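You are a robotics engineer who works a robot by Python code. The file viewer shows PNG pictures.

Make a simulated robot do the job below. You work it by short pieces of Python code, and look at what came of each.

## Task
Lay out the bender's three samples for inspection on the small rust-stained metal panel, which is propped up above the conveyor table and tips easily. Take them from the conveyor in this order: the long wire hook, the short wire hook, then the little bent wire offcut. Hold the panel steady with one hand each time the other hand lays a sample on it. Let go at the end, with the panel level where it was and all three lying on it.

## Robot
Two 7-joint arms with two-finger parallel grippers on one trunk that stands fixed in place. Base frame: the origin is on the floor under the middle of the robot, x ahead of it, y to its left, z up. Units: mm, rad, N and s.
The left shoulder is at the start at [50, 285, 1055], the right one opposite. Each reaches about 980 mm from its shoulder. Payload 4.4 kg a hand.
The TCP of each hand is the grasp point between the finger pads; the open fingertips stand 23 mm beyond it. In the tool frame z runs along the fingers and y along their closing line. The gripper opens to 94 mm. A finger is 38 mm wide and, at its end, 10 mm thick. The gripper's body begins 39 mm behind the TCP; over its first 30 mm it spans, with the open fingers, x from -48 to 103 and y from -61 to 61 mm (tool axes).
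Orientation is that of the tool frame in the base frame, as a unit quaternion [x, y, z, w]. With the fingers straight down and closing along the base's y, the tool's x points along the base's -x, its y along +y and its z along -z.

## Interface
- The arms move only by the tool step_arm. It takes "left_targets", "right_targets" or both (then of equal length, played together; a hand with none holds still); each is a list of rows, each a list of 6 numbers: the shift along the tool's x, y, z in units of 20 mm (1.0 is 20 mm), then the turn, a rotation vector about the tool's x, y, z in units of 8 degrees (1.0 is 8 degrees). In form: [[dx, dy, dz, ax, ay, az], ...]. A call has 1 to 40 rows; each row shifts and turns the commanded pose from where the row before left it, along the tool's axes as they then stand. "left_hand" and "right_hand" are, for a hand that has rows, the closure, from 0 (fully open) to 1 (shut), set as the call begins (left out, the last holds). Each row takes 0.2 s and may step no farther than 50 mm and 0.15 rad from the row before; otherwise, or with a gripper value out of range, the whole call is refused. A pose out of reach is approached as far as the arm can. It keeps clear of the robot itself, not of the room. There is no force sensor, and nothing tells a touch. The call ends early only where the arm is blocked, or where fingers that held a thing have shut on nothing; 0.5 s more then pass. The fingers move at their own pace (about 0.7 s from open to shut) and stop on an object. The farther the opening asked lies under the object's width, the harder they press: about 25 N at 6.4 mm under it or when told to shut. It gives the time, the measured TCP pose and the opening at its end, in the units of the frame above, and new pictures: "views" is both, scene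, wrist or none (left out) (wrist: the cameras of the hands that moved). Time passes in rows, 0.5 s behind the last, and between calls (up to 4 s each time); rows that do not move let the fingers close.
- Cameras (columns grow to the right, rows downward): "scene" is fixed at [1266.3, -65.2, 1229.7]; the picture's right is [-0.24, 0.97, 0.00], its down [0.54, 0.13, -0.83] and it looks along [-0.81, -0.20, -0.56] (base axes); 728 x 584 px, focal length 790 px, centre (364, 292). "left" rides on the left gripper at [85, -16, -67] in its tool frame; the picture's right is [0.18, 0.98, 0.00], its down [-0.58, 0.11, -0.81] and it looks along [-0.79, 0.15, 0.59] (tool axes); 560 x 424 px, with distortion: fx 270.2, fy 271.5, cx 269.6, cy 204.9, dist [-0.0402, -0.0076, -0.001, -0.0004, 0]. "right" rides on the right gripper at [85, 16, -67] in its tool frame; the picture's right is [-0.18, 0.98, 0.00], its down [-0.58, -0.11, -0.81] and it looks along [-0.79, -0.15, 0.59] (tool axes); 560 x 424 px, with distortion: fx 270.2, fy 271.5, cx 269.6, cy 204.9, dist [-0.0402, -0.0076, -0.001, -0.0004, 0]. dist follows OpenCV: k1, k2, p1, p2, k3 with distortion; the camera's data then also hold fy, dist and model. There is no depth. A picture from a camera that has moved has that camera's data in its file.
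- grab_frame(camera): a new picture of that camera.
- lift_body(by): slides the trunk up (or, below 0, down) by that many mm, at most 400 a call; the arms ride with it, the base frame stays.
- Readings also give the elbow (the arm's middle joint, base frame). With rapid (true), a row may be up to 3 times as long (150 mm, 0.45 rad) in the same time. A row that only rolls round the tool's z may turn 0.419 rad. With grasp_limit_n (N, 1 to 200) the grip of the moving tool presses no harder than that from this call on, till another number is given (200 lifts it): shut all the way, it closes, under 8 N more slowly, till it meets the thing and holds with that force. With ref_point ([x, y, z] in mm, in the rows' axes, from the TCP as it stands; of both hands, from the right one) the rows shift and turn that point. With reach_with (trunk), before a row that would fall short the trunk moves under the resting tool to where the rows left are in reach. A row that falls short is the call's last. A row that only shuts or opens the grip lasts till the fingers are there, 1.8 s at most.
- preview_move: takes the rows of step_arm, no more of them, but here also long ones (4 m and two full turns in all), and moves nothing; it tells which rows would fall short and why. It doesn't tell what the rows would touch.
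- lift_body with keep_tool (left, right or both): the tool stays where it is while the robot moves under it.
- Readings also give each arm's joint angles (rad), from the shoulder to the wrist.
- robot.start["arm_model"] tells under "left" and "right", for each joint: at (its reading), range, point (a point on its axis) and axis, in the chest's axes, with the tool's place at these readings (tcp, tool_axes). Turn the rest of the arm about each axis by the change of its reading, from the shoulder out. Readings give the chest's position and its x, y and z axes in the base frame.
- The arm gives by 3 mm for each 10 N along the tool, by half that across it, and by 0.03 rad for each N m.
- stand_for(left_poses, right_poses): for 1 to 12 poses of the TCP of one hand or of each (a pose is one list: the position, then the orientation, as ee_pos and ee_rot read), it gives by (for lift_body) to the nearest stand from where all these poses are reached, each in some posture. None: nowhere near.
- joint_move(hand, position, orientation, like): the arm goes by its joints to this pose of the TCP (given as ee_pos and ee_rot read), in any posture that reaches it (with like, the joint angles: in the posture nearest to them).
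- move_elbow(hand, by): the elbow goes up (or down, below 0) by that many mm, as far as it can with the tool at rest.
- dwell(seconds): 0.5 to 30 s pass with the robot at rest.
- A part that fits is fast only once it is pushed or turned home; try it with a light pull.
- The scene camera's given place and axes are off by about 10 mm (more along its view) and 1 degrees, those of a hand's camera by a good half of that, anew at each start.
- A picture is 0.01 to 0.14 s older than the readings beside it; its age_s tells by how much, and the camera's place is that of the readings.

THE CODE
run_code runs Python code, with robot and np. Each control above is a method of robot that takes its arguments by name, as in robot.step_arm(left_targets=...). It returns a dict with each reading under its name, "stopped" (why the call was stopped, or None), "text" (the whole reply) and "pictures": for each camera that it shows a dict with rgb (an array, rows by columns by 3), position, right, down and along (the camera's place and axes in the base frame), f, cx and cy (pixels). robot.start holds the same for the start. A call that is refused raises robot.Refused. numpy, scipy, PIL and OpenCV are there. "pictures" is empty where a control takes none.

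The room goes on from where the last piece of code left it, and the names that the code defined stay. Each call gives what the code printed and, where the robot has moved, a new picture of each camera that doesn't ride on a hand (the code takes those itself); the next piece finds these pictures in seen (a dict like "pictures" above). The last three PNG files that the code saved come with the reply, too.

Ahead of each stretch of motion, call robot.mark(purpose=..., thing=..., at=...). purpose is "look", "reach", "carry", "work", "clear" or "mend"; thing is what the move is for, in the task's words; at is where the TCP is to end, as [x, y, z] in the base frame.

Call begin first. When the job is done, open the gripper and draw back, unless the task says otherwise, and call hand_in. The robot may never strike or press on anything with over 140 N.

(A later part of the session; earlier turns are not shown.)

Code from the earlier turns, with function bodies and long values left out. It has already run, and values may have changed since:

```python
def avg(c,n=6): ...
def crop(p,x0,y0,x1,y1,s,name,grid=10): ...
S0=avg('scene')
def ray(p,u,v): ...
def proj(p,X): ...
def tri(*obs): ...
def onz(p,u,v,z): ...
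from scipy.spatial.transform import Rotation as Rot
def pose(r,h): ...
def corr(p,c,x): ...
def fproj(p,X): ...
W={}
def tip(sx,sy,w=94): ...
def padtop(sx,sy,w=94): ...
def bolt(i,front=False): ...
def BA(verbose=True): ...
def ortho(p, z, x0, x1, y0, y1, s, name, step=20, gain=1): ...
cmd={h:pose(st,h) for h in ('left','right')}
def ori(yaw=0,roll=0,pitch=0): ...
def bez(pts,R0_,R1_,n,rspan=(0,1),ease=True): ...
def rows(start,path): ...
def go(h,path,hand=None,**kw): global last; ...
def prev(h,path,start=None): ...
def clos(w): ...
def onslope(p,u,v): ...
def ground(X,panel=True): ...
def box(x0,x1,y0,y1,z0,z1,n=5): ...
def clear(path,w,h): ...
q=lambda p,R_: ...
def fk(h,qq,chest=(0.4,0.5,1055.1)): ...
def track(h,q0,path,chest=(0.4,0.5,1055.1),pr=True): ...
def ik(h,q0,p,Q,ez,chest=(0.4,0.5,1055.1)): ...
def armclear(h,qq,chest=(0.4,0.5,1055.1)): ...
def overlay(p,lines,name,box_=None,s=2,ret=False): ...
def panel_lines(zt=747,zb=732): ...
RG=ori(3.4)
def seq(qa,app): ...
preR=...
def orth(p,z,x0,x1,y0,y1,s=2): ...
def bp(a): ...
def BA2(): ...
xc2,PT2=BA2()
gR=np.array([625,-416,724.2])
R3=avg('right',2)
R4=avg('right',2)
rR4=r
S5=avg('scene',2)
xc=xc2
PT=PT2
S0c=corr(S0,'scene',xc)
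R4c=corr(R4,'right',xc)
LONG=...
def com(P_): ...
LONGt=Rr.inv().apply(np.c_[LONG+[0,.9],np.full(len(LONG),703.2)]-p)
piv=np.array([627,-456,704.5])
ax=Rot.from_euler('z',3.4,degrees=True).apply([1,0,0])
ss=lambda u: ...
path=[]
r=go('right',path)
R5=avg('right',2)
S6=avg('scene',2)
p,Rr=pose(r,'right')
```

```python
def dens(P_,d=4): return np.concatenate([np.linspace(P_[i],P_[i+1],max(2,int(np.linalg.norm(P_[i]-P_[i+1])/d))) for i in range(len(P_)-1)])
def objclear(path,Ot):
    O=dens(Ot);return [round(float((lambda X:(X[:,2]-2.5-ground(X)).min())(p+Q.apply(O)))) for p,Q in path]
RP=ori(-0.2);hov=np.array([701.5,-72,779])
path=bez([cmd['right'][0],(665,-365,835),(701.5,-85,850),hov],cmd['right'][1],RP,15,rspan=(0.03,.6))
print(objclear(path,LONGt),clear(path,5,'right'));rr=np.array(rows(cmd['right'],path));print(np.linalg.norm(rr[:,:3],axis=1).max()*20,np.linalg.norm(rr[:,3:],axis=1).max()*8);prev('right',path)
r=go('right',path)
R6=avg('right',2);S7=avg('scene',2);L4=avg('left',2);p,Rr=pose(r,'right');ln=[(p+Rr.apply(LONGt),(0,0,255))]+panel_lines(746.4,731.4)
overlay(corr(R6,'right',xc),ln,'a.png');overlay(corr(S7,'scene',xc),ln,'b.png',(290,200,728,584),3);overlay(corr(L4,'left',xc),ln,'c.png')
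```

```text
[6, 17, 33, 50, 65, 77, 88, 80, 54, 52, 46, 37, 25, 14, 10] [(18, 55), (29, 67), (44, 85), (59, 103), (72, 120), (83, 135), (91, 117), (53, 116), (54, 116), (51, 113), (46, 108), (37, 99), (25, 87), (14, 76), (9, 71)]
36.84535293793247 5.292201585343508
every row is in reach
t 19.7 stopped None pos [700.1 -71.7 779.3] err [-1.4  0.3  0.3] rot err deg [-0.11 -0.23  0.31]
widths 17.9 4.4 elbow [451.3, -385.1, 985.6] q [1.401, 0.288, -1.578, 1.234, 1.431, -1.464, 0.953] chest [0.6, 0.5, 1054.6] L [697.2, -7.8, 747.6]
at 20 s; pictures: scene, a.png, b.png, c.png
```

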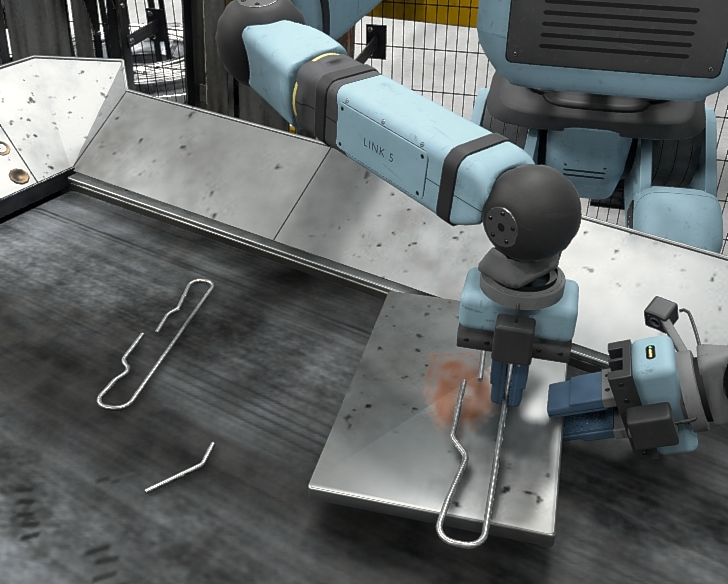

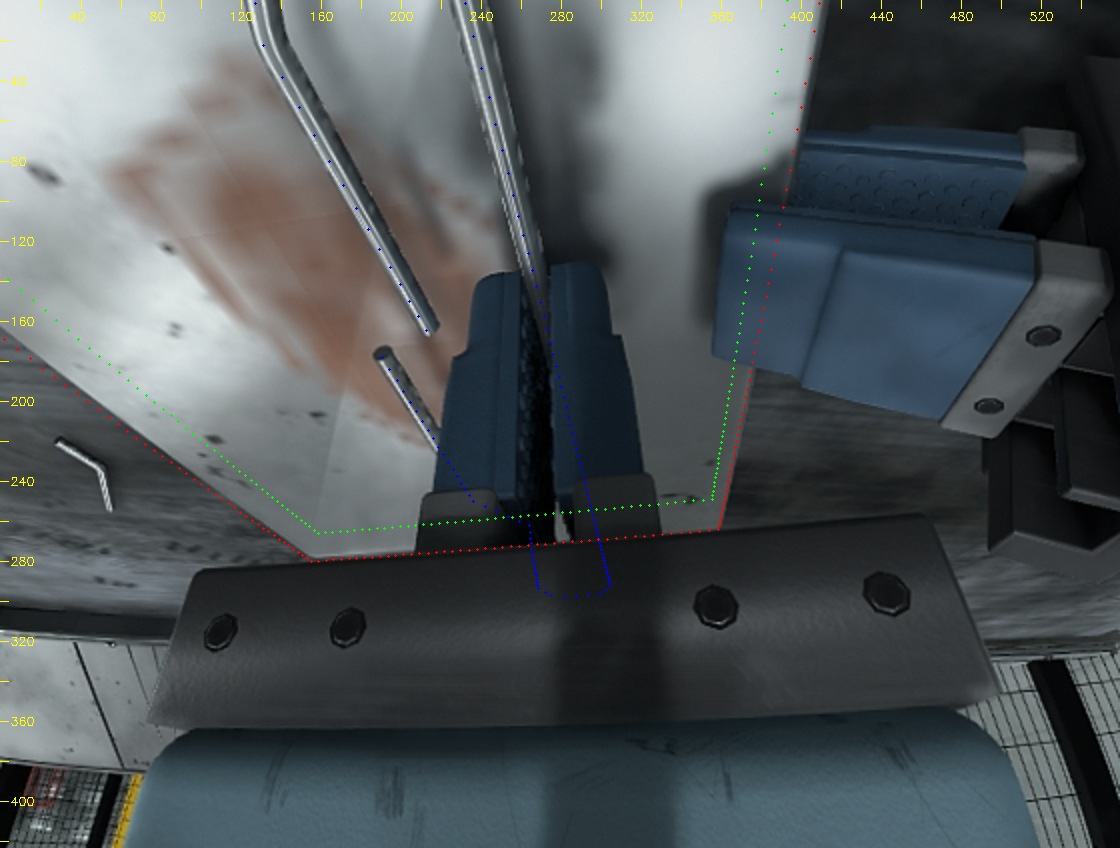

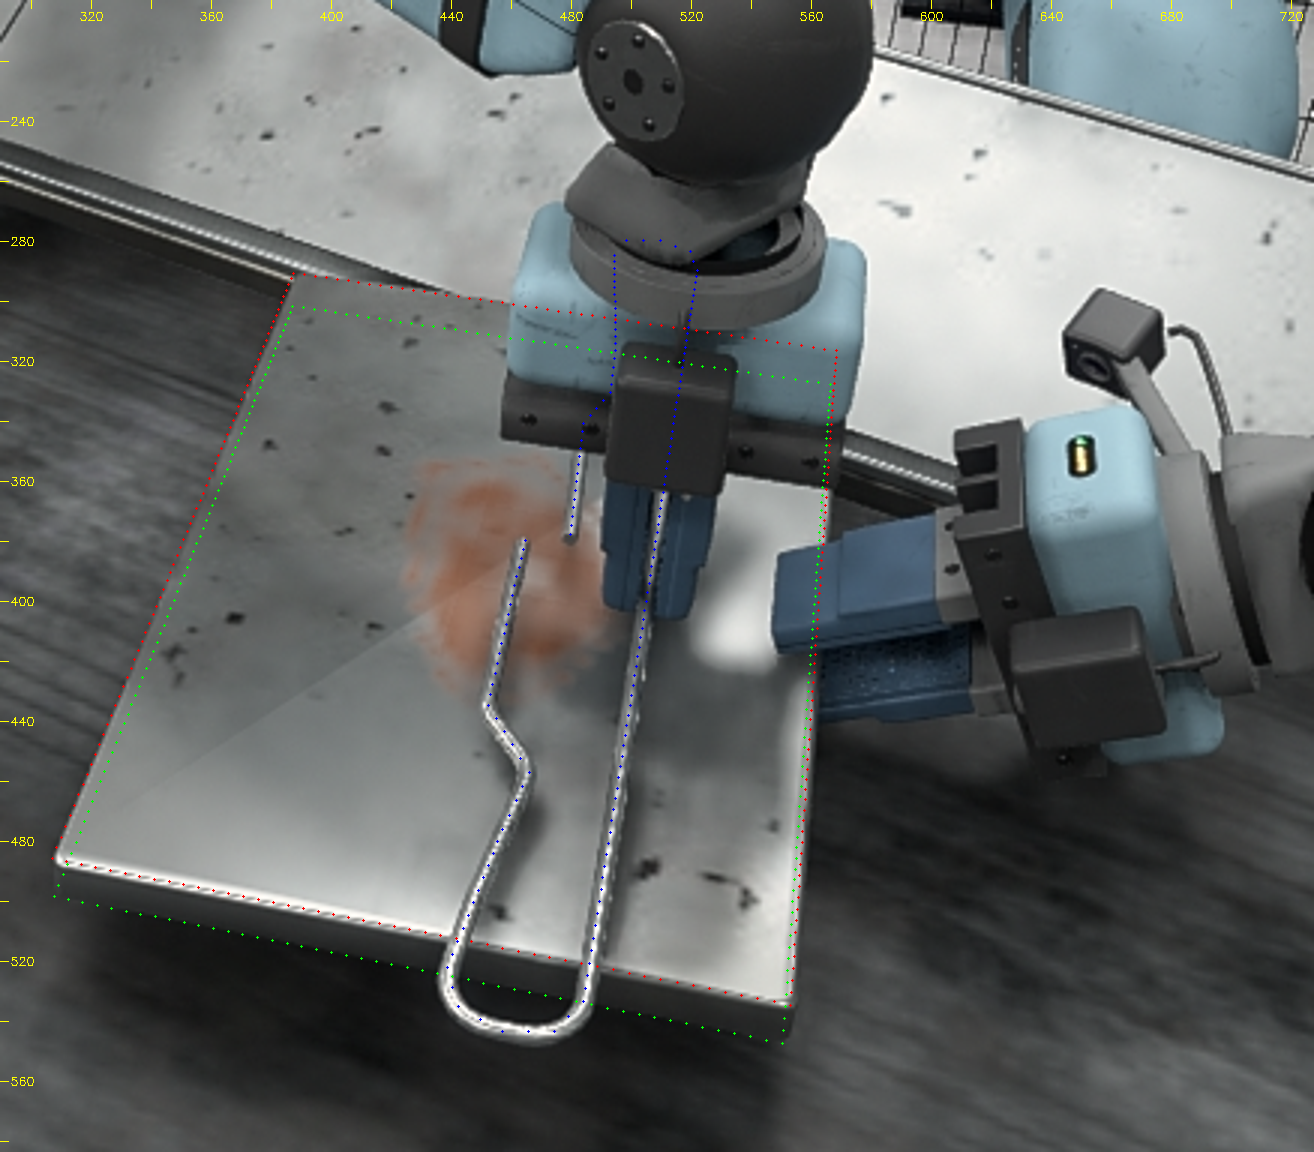

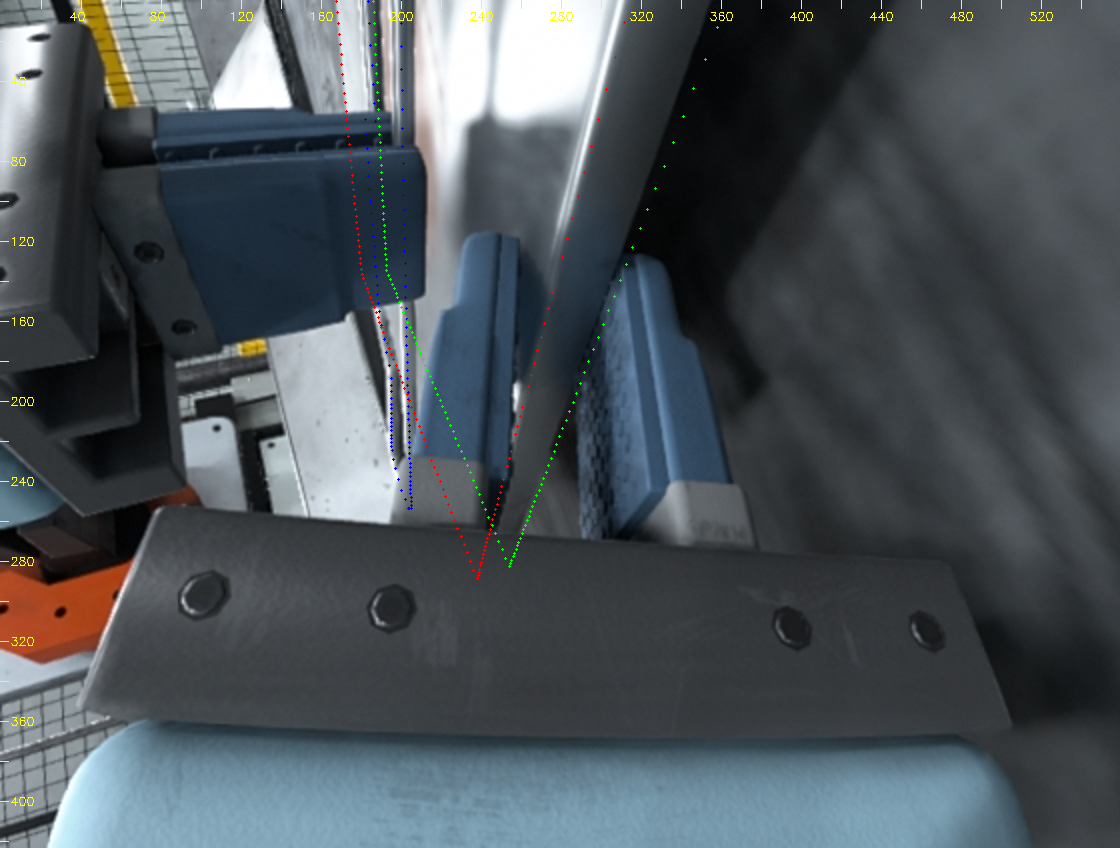

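```python
R6c=corr(R6,'right',xc);zz=[]
for k,uv in dict(spot1=(106.7,219),spot2=(158,206.7),spot8=(88,163.5),spot7=(21.5,86)).items():
    X,e=tri((S0c,*W[k]['S0']),(R6c,*uv));print(k,X,e);zz.append(X[2])
zt=float(np.mean(zz));assert 745<zt<748.5
put=np.array([701.5,-72,770.3])
r=go('right',bez([hov,put],RP,RP,4))
R7=avg('right',2);S8=avg('scene',2);L5=avg('left',2);p,Rr=pose(r,'right');ln=[(p+Rr.apply(LONGt),(0,0,255))]+panel_lines(746.4,731.4)
crop(R7,0,0,560,300,2,'a.png',20);overlay(corr(S8,'scene',xc),ln,'b.png',(290,270,620,584),4);crop(L5,120,0,380,280,4,'c.png')
```

```text
spot1 [ 738.5 -193.2  745.6] [0.2, 0.2]
spot2 [ 732.1 -151.3  745.7] [0.2, 0.2]
spot8 [ 690.2 -169.   745.6] [0.8, 0.8]
spot7 [ 646.  -165.   746.1] [0.6, 0.6]
t 20.8 stopped None pos [699.7 -72.4 770. ] err [-1.8 -0.4 -0.3] rot err deg [-0.11 -0.11  0.43]
widths 17.9 4.4 elbow [453.0, -381.1, 982.4] q [1.391, 0.284, -1.58, 1.223, 1.424, -1.457, 0.946] chest [0.5, 0.5, 1054.6] L [697.2, -7.8, 747.7]
at 21 s; pictures: scene, a.png, b.png, c.png
```

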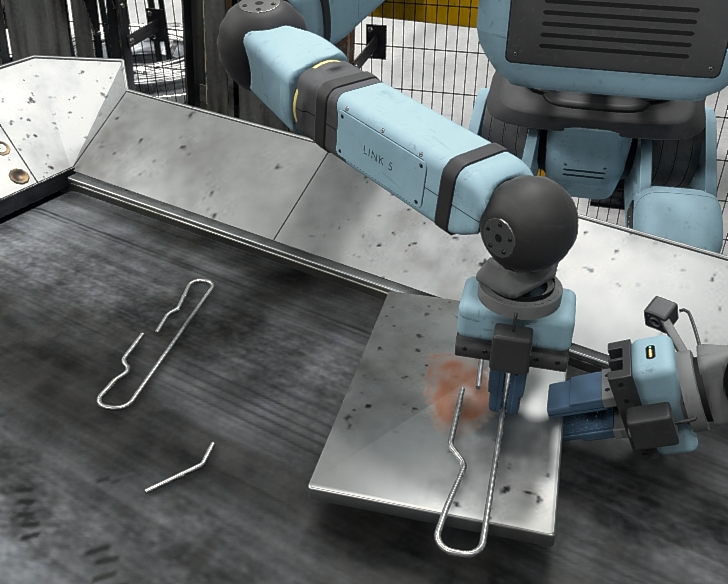

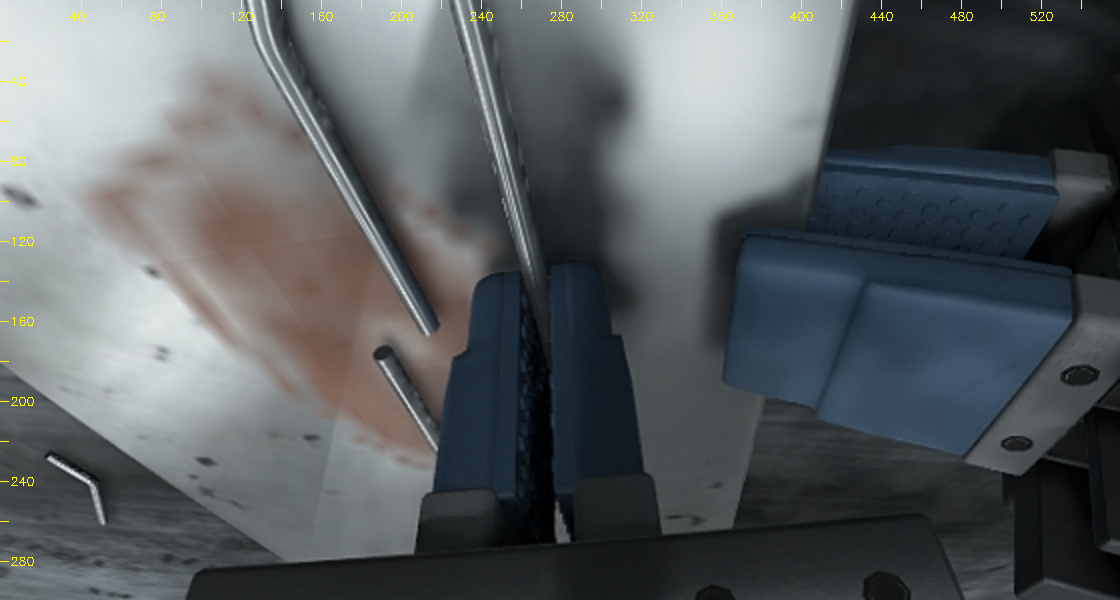

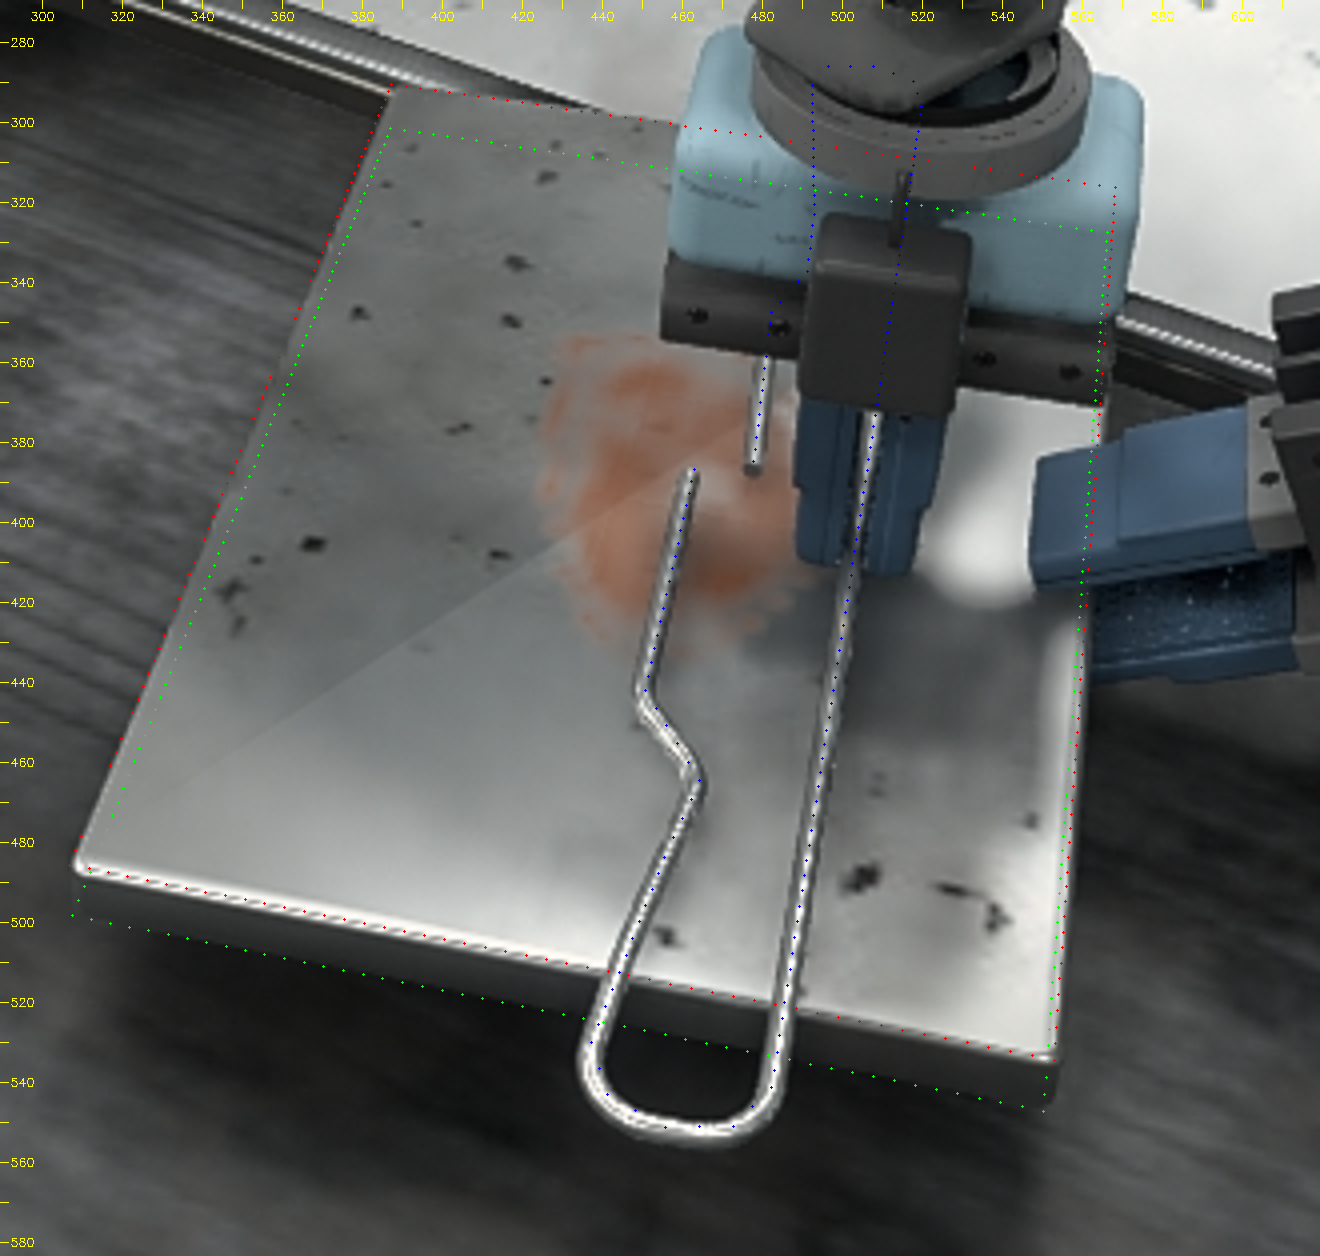

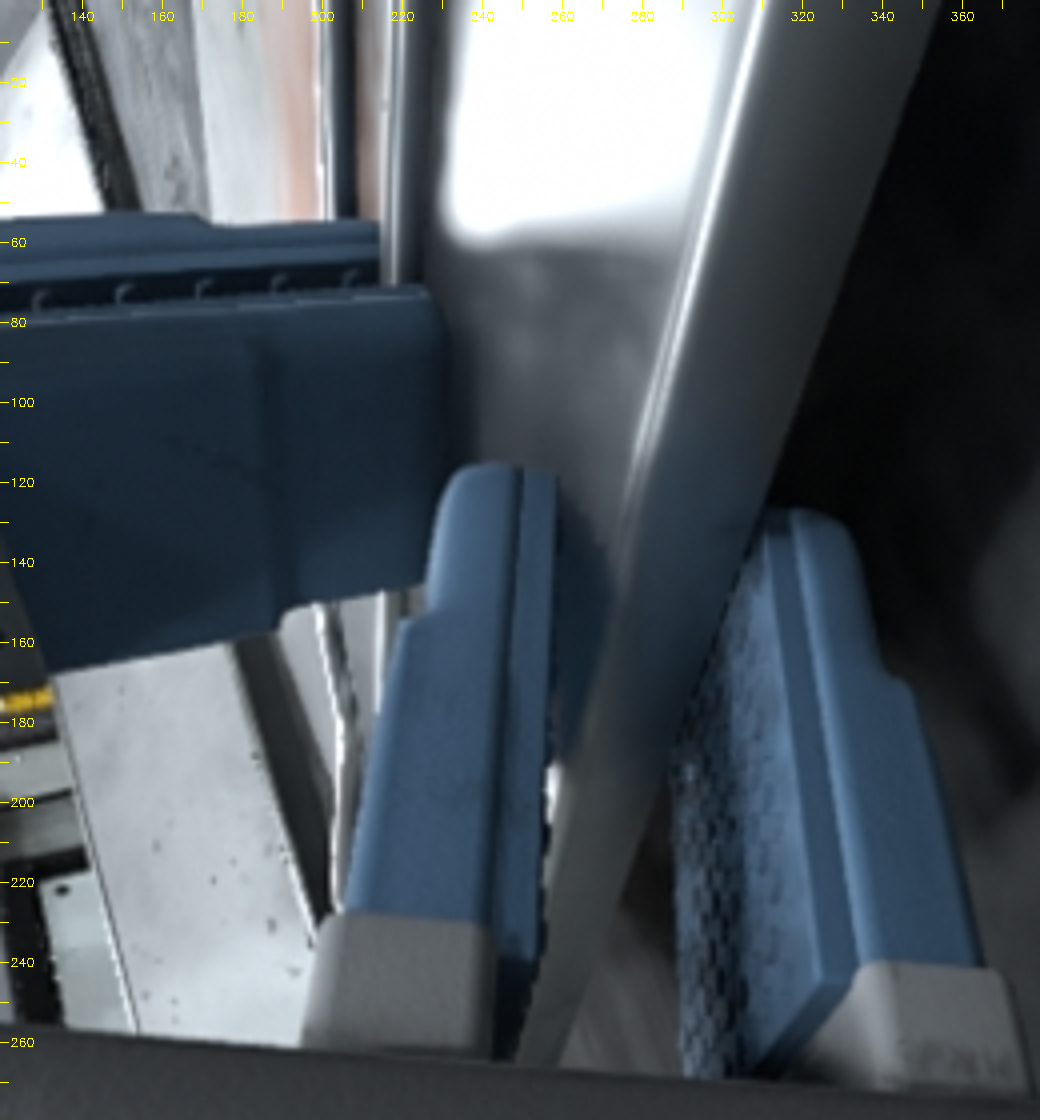

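```python
put2=put-[0,0,1.0]
robot.mark(purpose='clear',thing='long wire hook',at=put2.tolist())
r=go('right',[(put2,RP),(put2,RP)],clos(13))
R7=avg('right',2);S8=avg('scene',3);p,Rr=pose(r,'right');ln=[(p+Rr.apply(LONGt),(0,0,255))]+panel_lines(746.4,731.4)
crop(R7,0,0,560,300,2,'a.png',20);S8c=corr(S8,'scene',xc);overlay(S8c,ln,'b.png',(290,270,620,584),3)
ortho(S8c,703.3,490,780,-510,-410,4,'c.png',10)
```

```text
t 21.6 stopped None pos [699.8 -72.1 769.6] err [-1.7 -0.1  0.3] rot err deg [0.   0.   0.43]
widths 17.9 13.1 elbow [452.3, -384.3, 977.3] q [1.389, 0.283, -1.578, 1.222, 1.426, -1.456, 0.942] chest [0.3, 0.5, 1054.6] L [697.3, -7.7, 747.5]
at 22 s; pictures: scene, a.png, b.png, c.png
```

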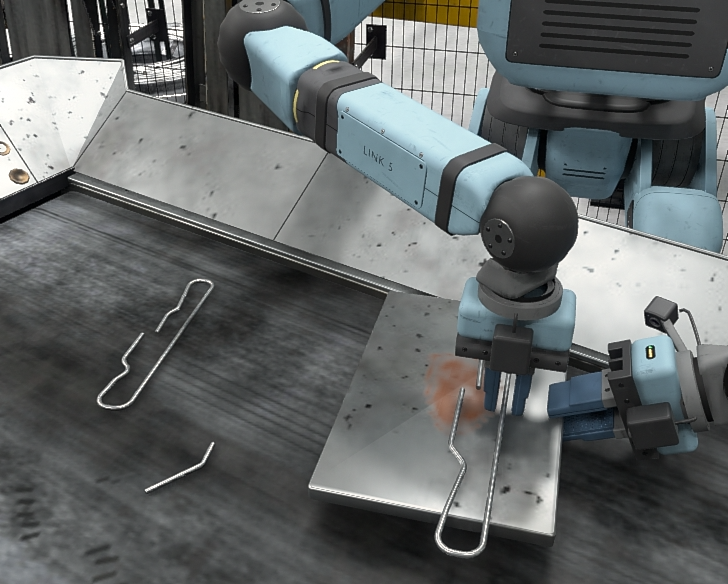

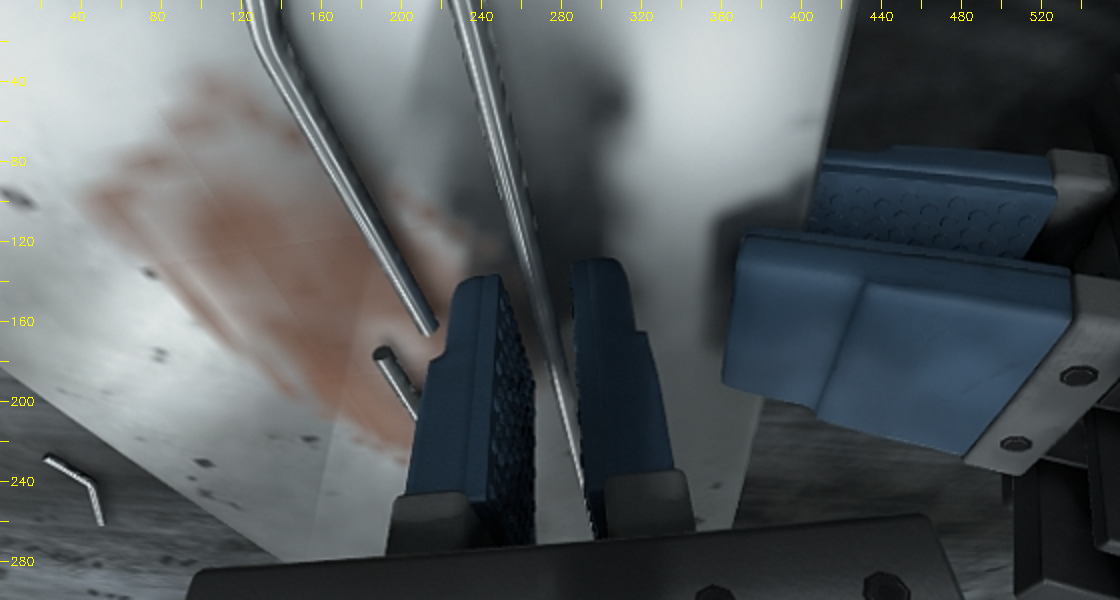

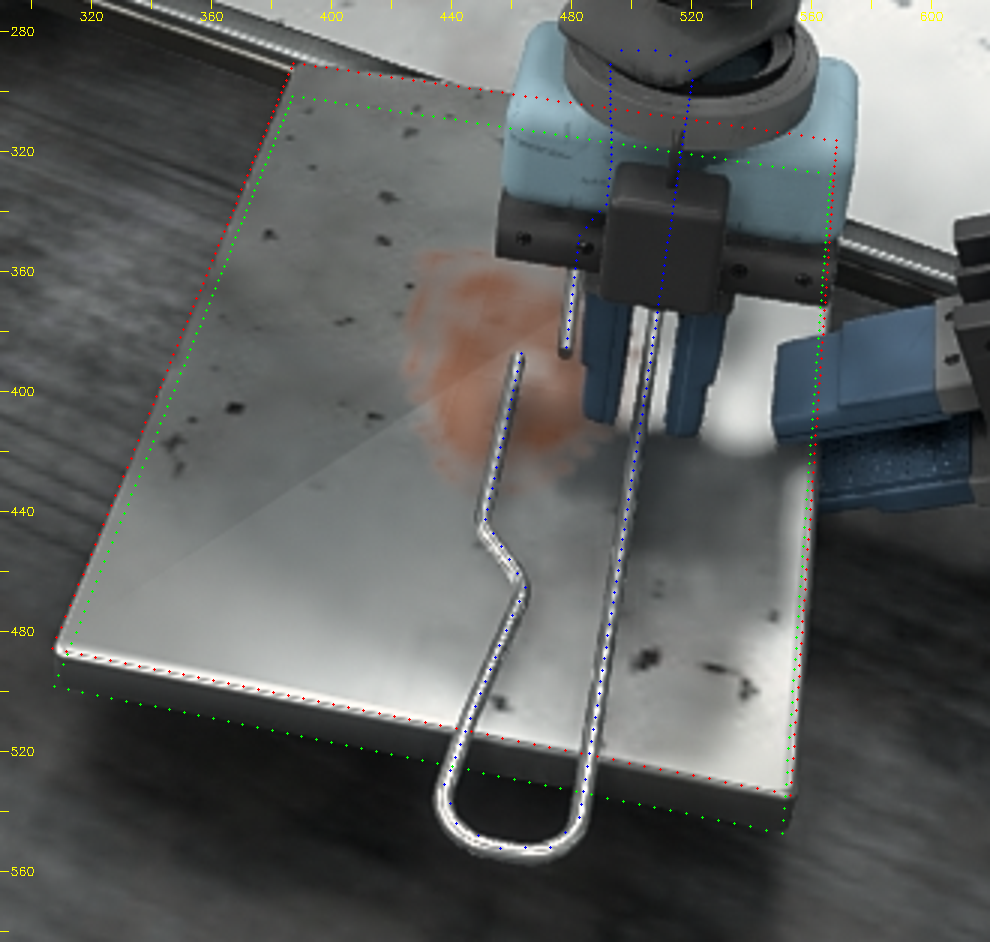

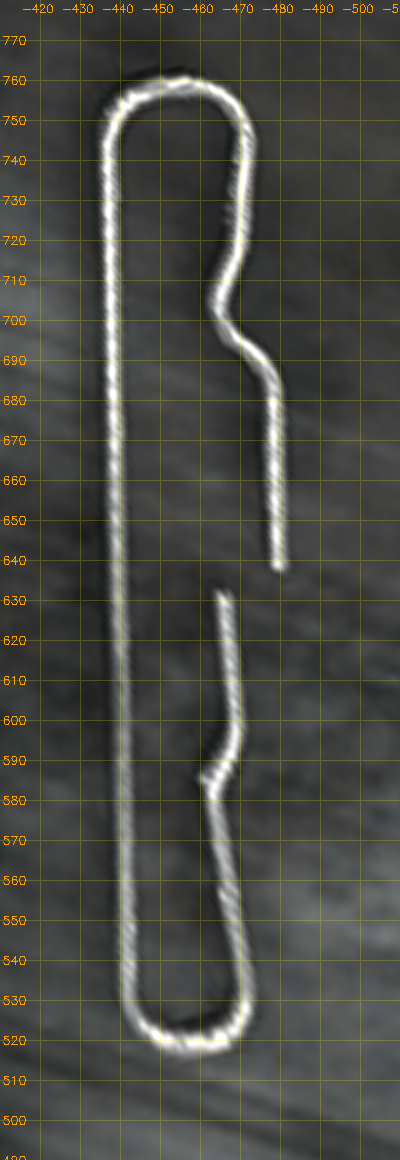

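```python
SHORT=np.array([(632,-466),(598,-469.3),(582,-463.2),(532,-472),(523,-468.5),(519,-458),(522,-446),(531,-442.3),(640,-439.5),(744,-436.8),(755,-442),(759.5,-456),(755,-468),(745,-472),(718,-469.5),(703,-464),(697,-467),(690,-476),(682,-478.7),(638,-479.7)])
print(com(SHORT))
RS=ori(1.3);hovS=np.array([640.5,-439.3,740])
path=bez([cmd['right'][0],(701.5,-72,850),(670,-250,830),(640.5,-439.3,830),hovS],RP,RS,16)
rr=np.array(rows(cmd['right'],path));print(np.linalg.norm(rr[:,:3],axis=1).max()*20,[k[0].round().tolist() for k in path[:4]],clear(path,13,'right'))
robot.mark(purpose='reach',thing='short wire hook',at=[640.5,-439.3,723.3])
r=go('right',path)
R8=avg('right',2);R8c=corr(R8,'right',xc)
overlay(R8c,[(np.c_[SHORT,np.full(len(SHORT),703.2)],(255,0,0))],'a.png',(0,0,560,300),2)
ortho(R8c,703.2,560,720,-490,-400,5,'b.png',10);
```

```text
(array([ 640.3, -455.3]), np.float64(522.2311885575434))
40.39533347427236 [[701.0, -72.0, 774.0], [701.0, -76.0, 787.0], [698.0, -90.0, 803.0], [694.0, -114.0, 815.0]] [(4, 66), (17, 79), (33, 95), (45, 107), (52, 114), (56, 118), (57, 119), (99, 117), (95, 157), (88, 150), (79, 141), (66, 128), (50, 112), (32, 94), (19, 81), (14, 76)]
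t 25.1 stopped None pos [ 640.3 -439.7  739.1] err [-0.2 -0.4 -0.9] rot err deg [-0.11 -0.    0.3 ]
widths 17.9 13.2 elbow [292.0, -622.4, 990.3] q [1.311, 0.972, -1.56, 1.491, 1.435, -1.354, 0.504] chest [0.2, 0.9, 1055.3] L [697.2, -7.7, 747.7]
at 25 s; pictures: scene, a.png, b.png
```

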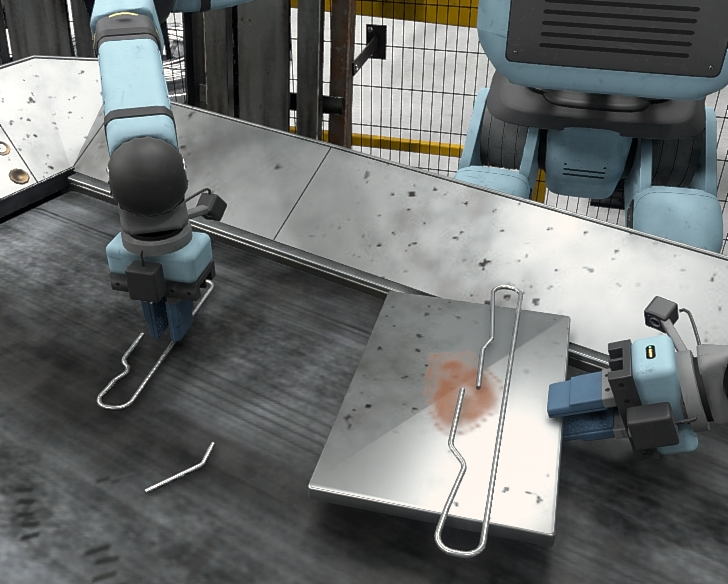

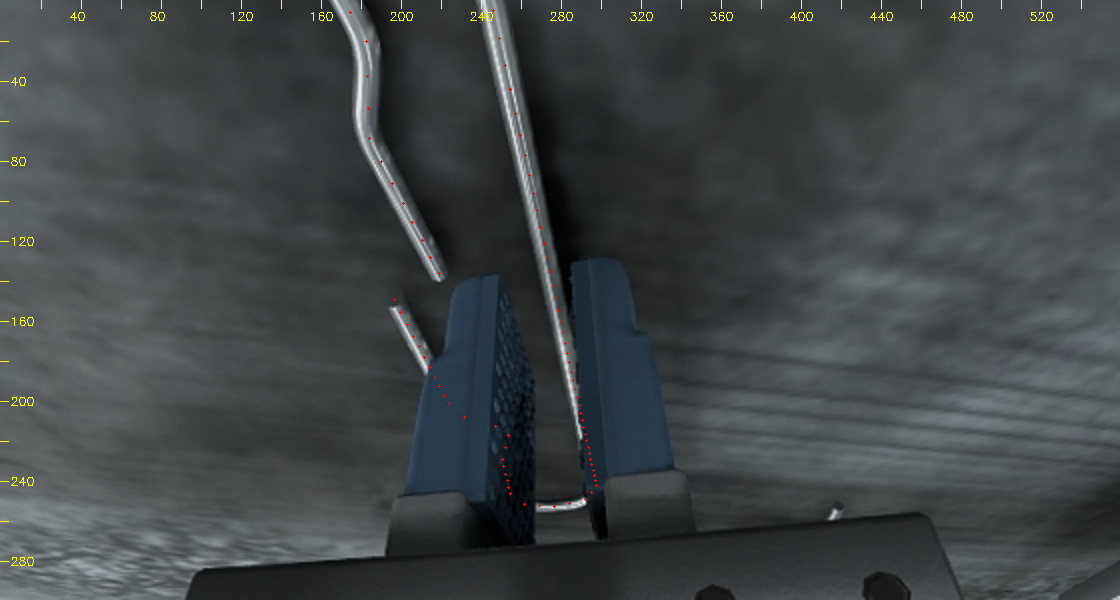

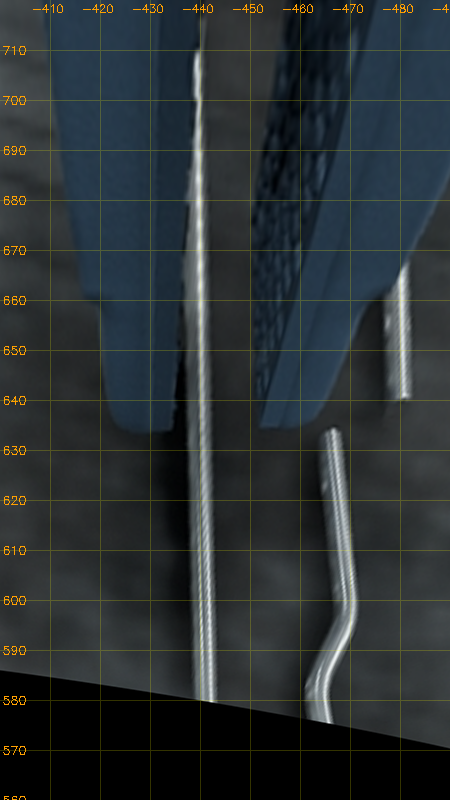

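```python
gS=np.array([640.5,-439.3,724.0])
r=go('right',bez([hovS,gS],RS,RS,3))
assert r['stopped'] is None and 721.5<r['right_ee_pos'][2]<724.3
r=go('right',[cmd['right']],1.0)
assert 3<r['right_width']<6
p,Rr=pose(r,'right');SHORTt=Rr.inv().apply(np.c_[SHORT,np.full(len(SHORT),703.2)]-p);zgS=p[2]
hov2=np.array([704,-136.5,779]);RP2=ori(-0.3)
path=bez([gS,(640.5,-435,850),(704,-145,850),hov2],RS,RP2,14)
print(objclear(path,SHORTt))
robot.mark(purpose='carry',thing='short wire hook',at=[704,-136.5,769.5])
r=go('right',path)
R9=avg('right',2);S9=avg('scene',2);p,Rr=pose(r,'right');ln=[(p+Rr.apply(SHORTt),(0,0,255))]+panel_lines(746.4,731.4)
overlay(corr(R9,'right',xc),ln,'a.png',(0,0,560,300));overlay(corr(S9,'scene',xc),ln,'b.png',(290,230,620,584),3)
```

```text
t 26.1 stopped None pos [ 640.9 -440.8  724.6] err [ 0.4 -1.5  0.6] rot err deg [-0.11 -0.12  0.42]
widths 17.9 13.2 elbow [296.7, -618.7, 983.4] q [1.288, 0.963, -1.564, 1.477, 1.424, -1.332, 0.503] chest [0.2, 0.9, 1055.3] L [697.2, -7.7, 747.7]
Traceback (most recent call last):
  File "code28", line 3, in <module>
    assert r['stopped'] is None and 721.5<r['right_ee_pos'][2]<724.3
           ^^^^^^^^^^^^^^^^^^^^^^^^^^^^^^^^^^^^^^^^^^^^^^^^^^^^^^^^^
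AssertionError
at 26 s; pictures: scene
```

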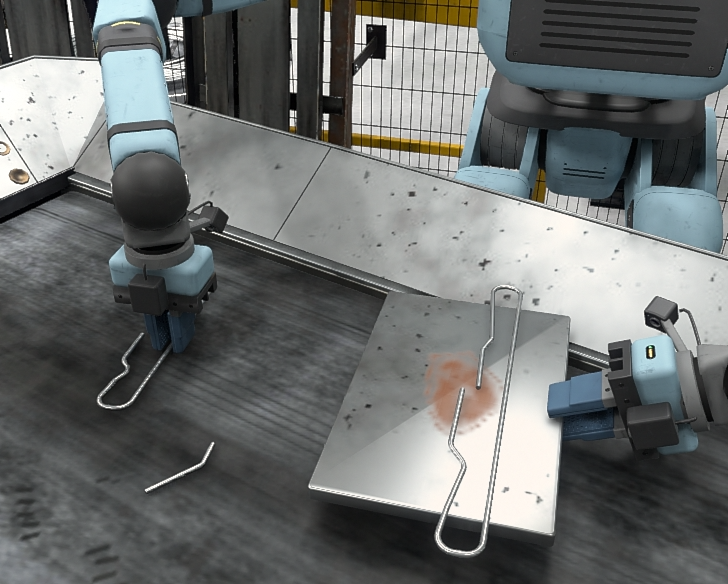

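```python
gS=np.array([640.5,-439.0,722.6])
r=go('right',[(gS,RS),(gS,RS)],1.0)
p,Rr=pose(r,'right');SHORTt=Rr.inv().apply(np.c_[SHORT+[0,p[1]+439.5],np.full(len(SHORT),703.2)]-p);zgS=p[2]
R9=avg('right',2);S9=avg('scene',2)
overlay(corr(R9,'right',xc),[(p+Rr.apply(SHORTt),(255,0,0))],'a.png',(150,40,400,290),4);crop(S9,85,250,250,430,5,'b.png')
```

```text
t 26.6 stopped None pos [ 641.6 -439.9  723.6] err [ 1.1 -0.9  1. ] rot err deg [-0.11 -0.12  0.3 ]
widths 17.9 4.2 elbow [296.6, -617.2, 980.8] q [1.286, 0.965, -1.564, 1.478, 1.422, -1.33, 0.504] chest [0.2, 1.0, 1055.3] L [697.2, -7.7, 747.7]
at 27 s; pictures: scene, a.png, b.png
```

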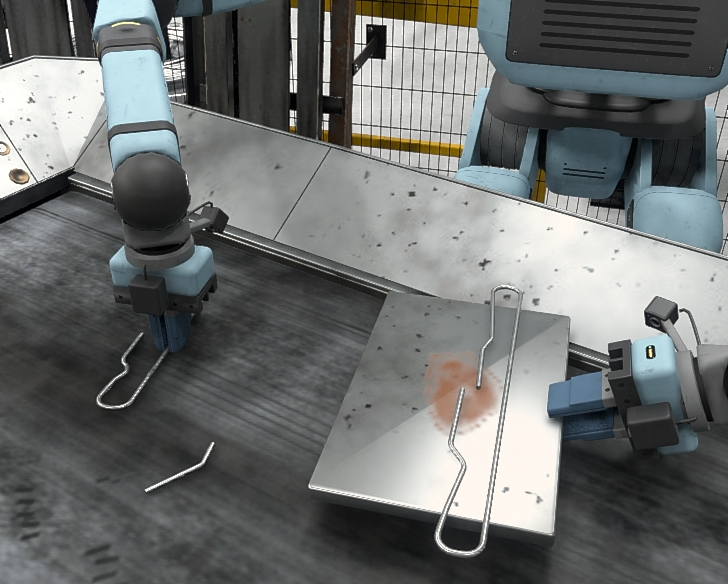

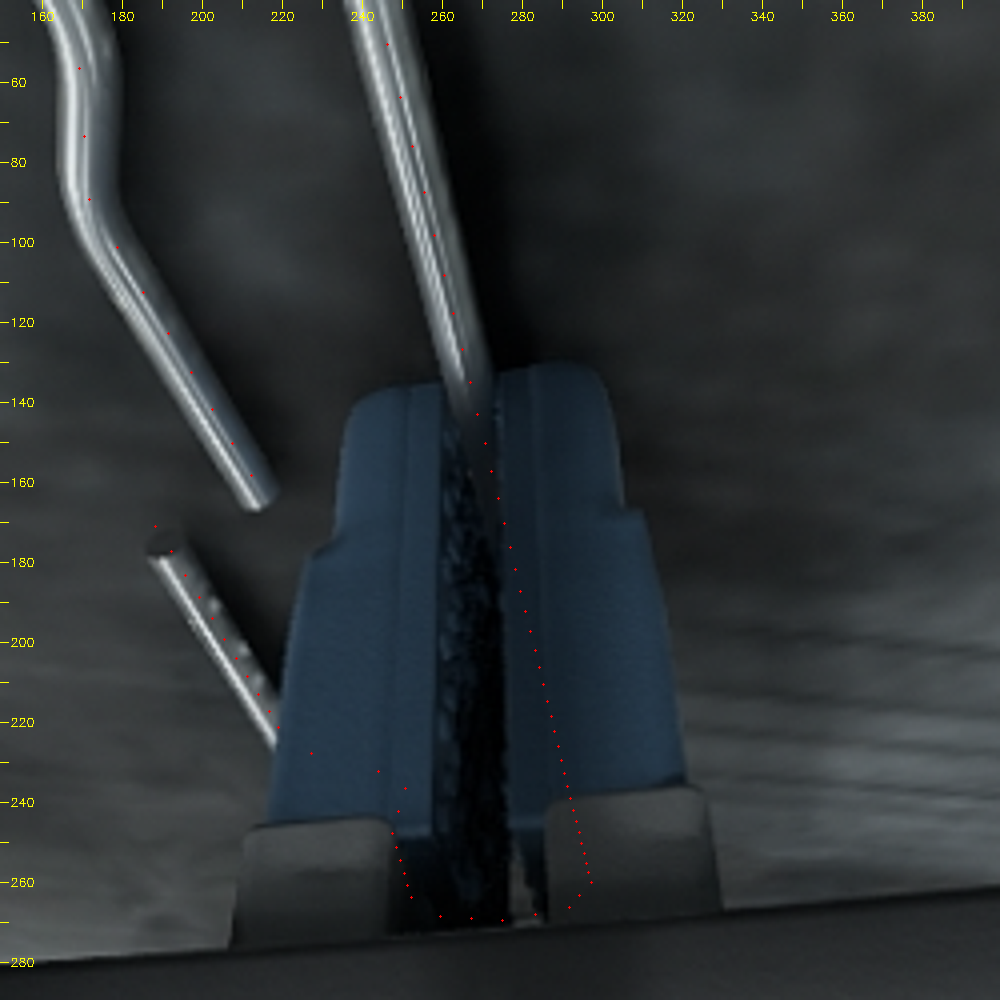

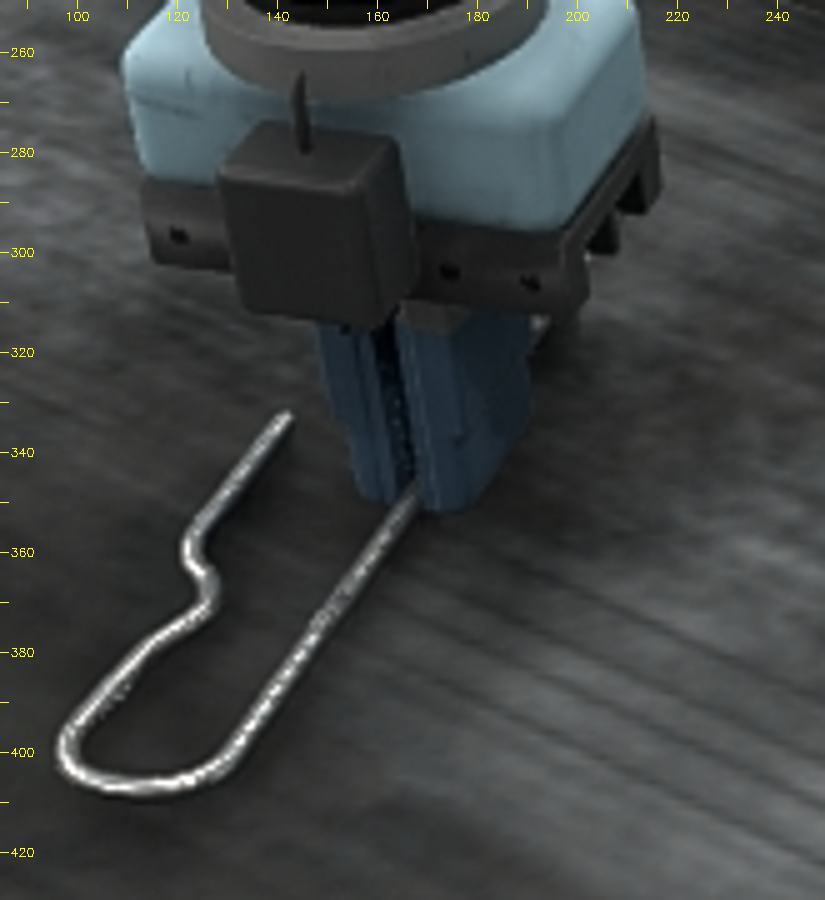

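```python
hov2=np.array([704.5,-136.5,779.5]);RP2=ori(-0.3)
path=bez([gS,(642,-425,850),(704,-150,850),hov2],RS,RP2,14)
print(objclear(path,SHORTt))
robot.mark(purpose='carry',thing='short wire hook',at=[704,-136.5,770])
r=go('right',path)
R9=avg('right',2);S9=avg('scene',2);p,Rr=pose(r,'right');ln=[(p+Rr.apply(SHORTt),(0,0,255))]+panel_lines(746.4,731.4)
overlay(corr(R9,'right',xc),ln,'a.png',(0,0,560,300));overlay(corr(S9,'scene',xc),ln,'b.png',(290,230,620,584),3)
```

```text
[1, 16, 37, 58, 76, 89, 97, 100, 99, 50, 40, 27, 15, 9]
t 29.8 stopped None pos [ 702.5 -136.9  777.4] err [-2.  -0.4 -2.1] rot err deg [-0.12 -0.23  0.3 ]
widths 17.9 4.1 elbow [437.9, -433.1, 983.1] q [1.391, 0.408, -1.56, 1.295, 1.422, -1.468, 0.892] chest [-0.0, -0.6, 1054.3] L [697.3, -7.7, 747.6]
at 30 s; pictures: scene, a.png, b.png
```

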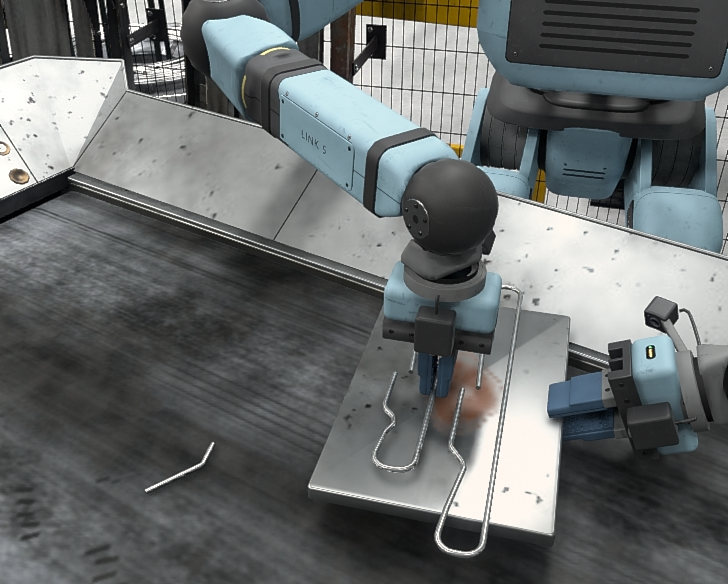

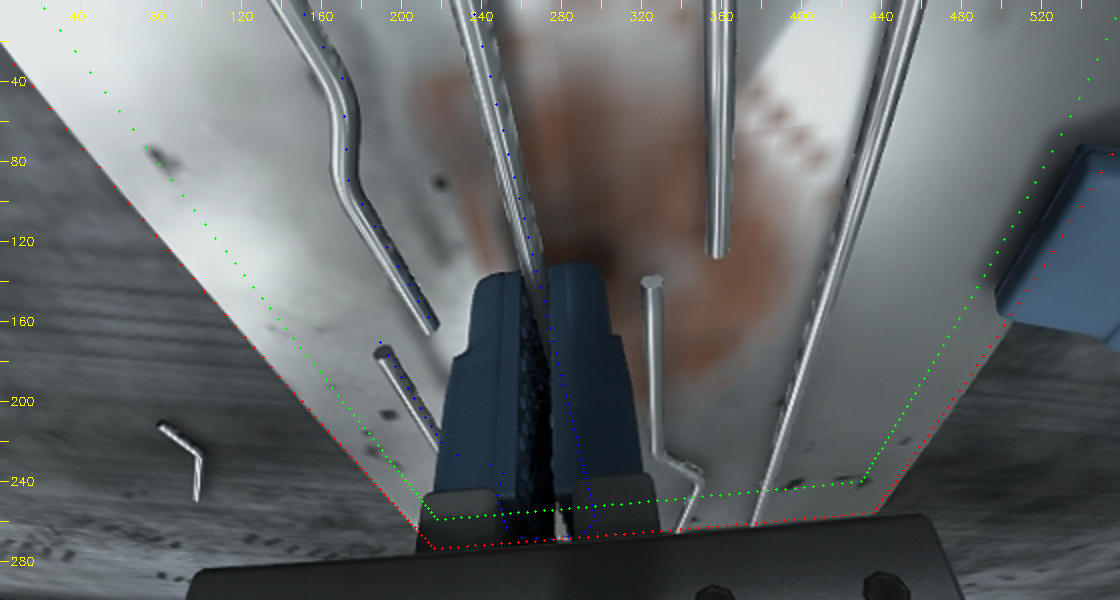

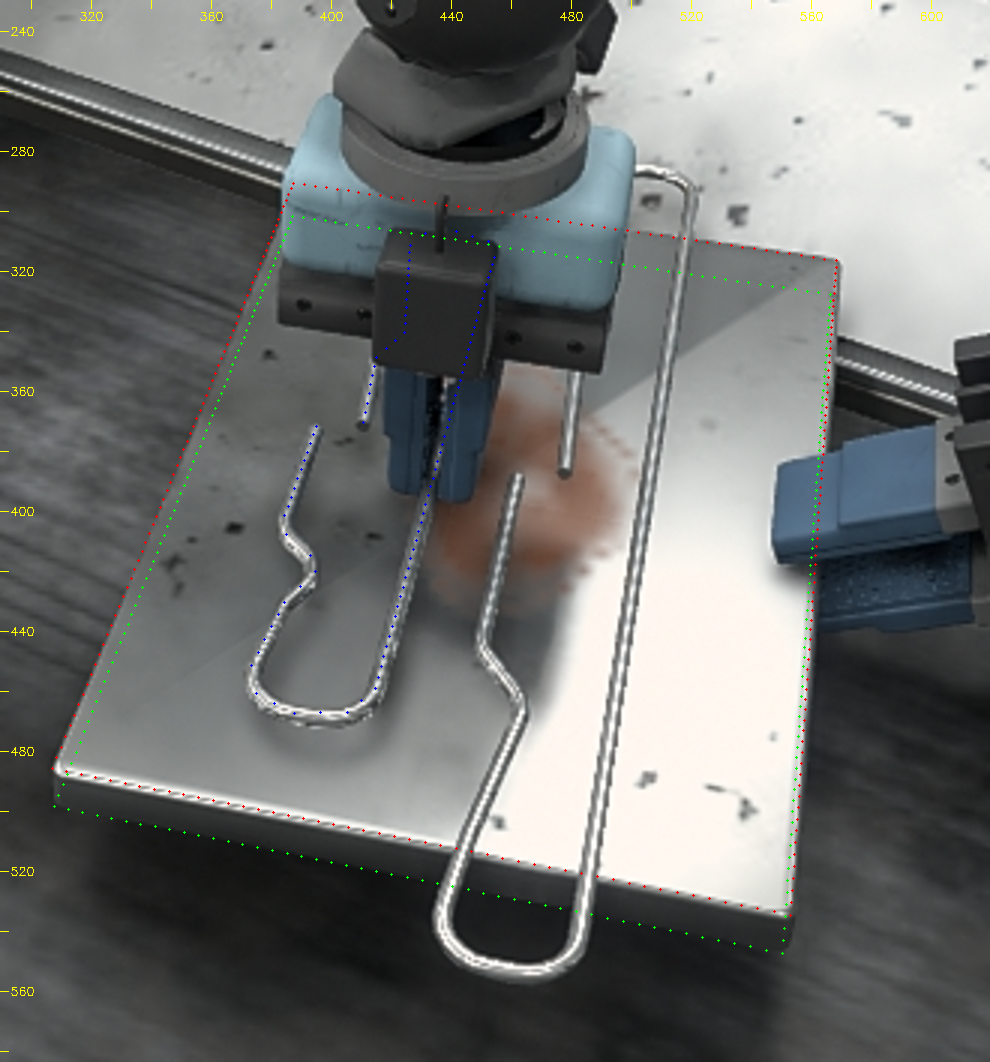

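```python
put=np.array([704.5,-136.5,771.4])
r=go('right',bez([hov2,put],RP2,RP2,4))
assert r['stopped'] is None and 16<r['left_width']<20
dz=float(np.clip(770.0-r['right_ee_pos'][2],-2,0));put2=put+[0,0,dz];print(dz)
robot.mark(purpose='clear',thing='short wire hook',at=put2.tolist())
r=go('right',[(put2,RP2),(put2,RP2)],clos(13))
R10=avg('right',2);S10=avg('scene',3);p,Rr=pose(r,'right');ln=[(p+Rr.apply(SHORTt),(0,0,255))]+panel_lines(746.4,731.4)
S10c=corr(S10,'scene',xc)
overlay(corr(R10,'right',xc),ln,'a.png',(0,0,560,300));overlay(S10c,ln,'b.png',(290,230,620,584),3)
ortho(S10c,703.3,760,870,-390,-310,8,'c.png',10);
```

```text
t 31.1 stopped None pos [ 703.3 -137.8  770. ] err [-1.2 -1.3 -1.4] rot err deg [-0.11 -0.11  0.3 ]
widths 17.8 4.1 elbow [439.4, -432.1, 979.1] q [1.381, 0.407, -1.562, 1.288, 1.415, -1.459, 0.888] chest [-0.1, -0.7, 1054.3] L [697.3, -7.7, 747.7]
0.0
t 32.0 stopped None pos [ 703.4 -137.8  769.8] err [-1.1 -1.3 -1.6] rot err deg [-0.11 -0.11  0.3 ]
widths 17.8 13.3 elbow [439.4, -432.1, 979.1] q [1.381, 0.405, -1.562, 1.286, 1.415, -1.459, 0.887] chest [-0.1, -0.6, 1054.3] L [697.3, -7.7, 747.7]
at 32 s; pictures: scene, a.png, b.png, c.png
```

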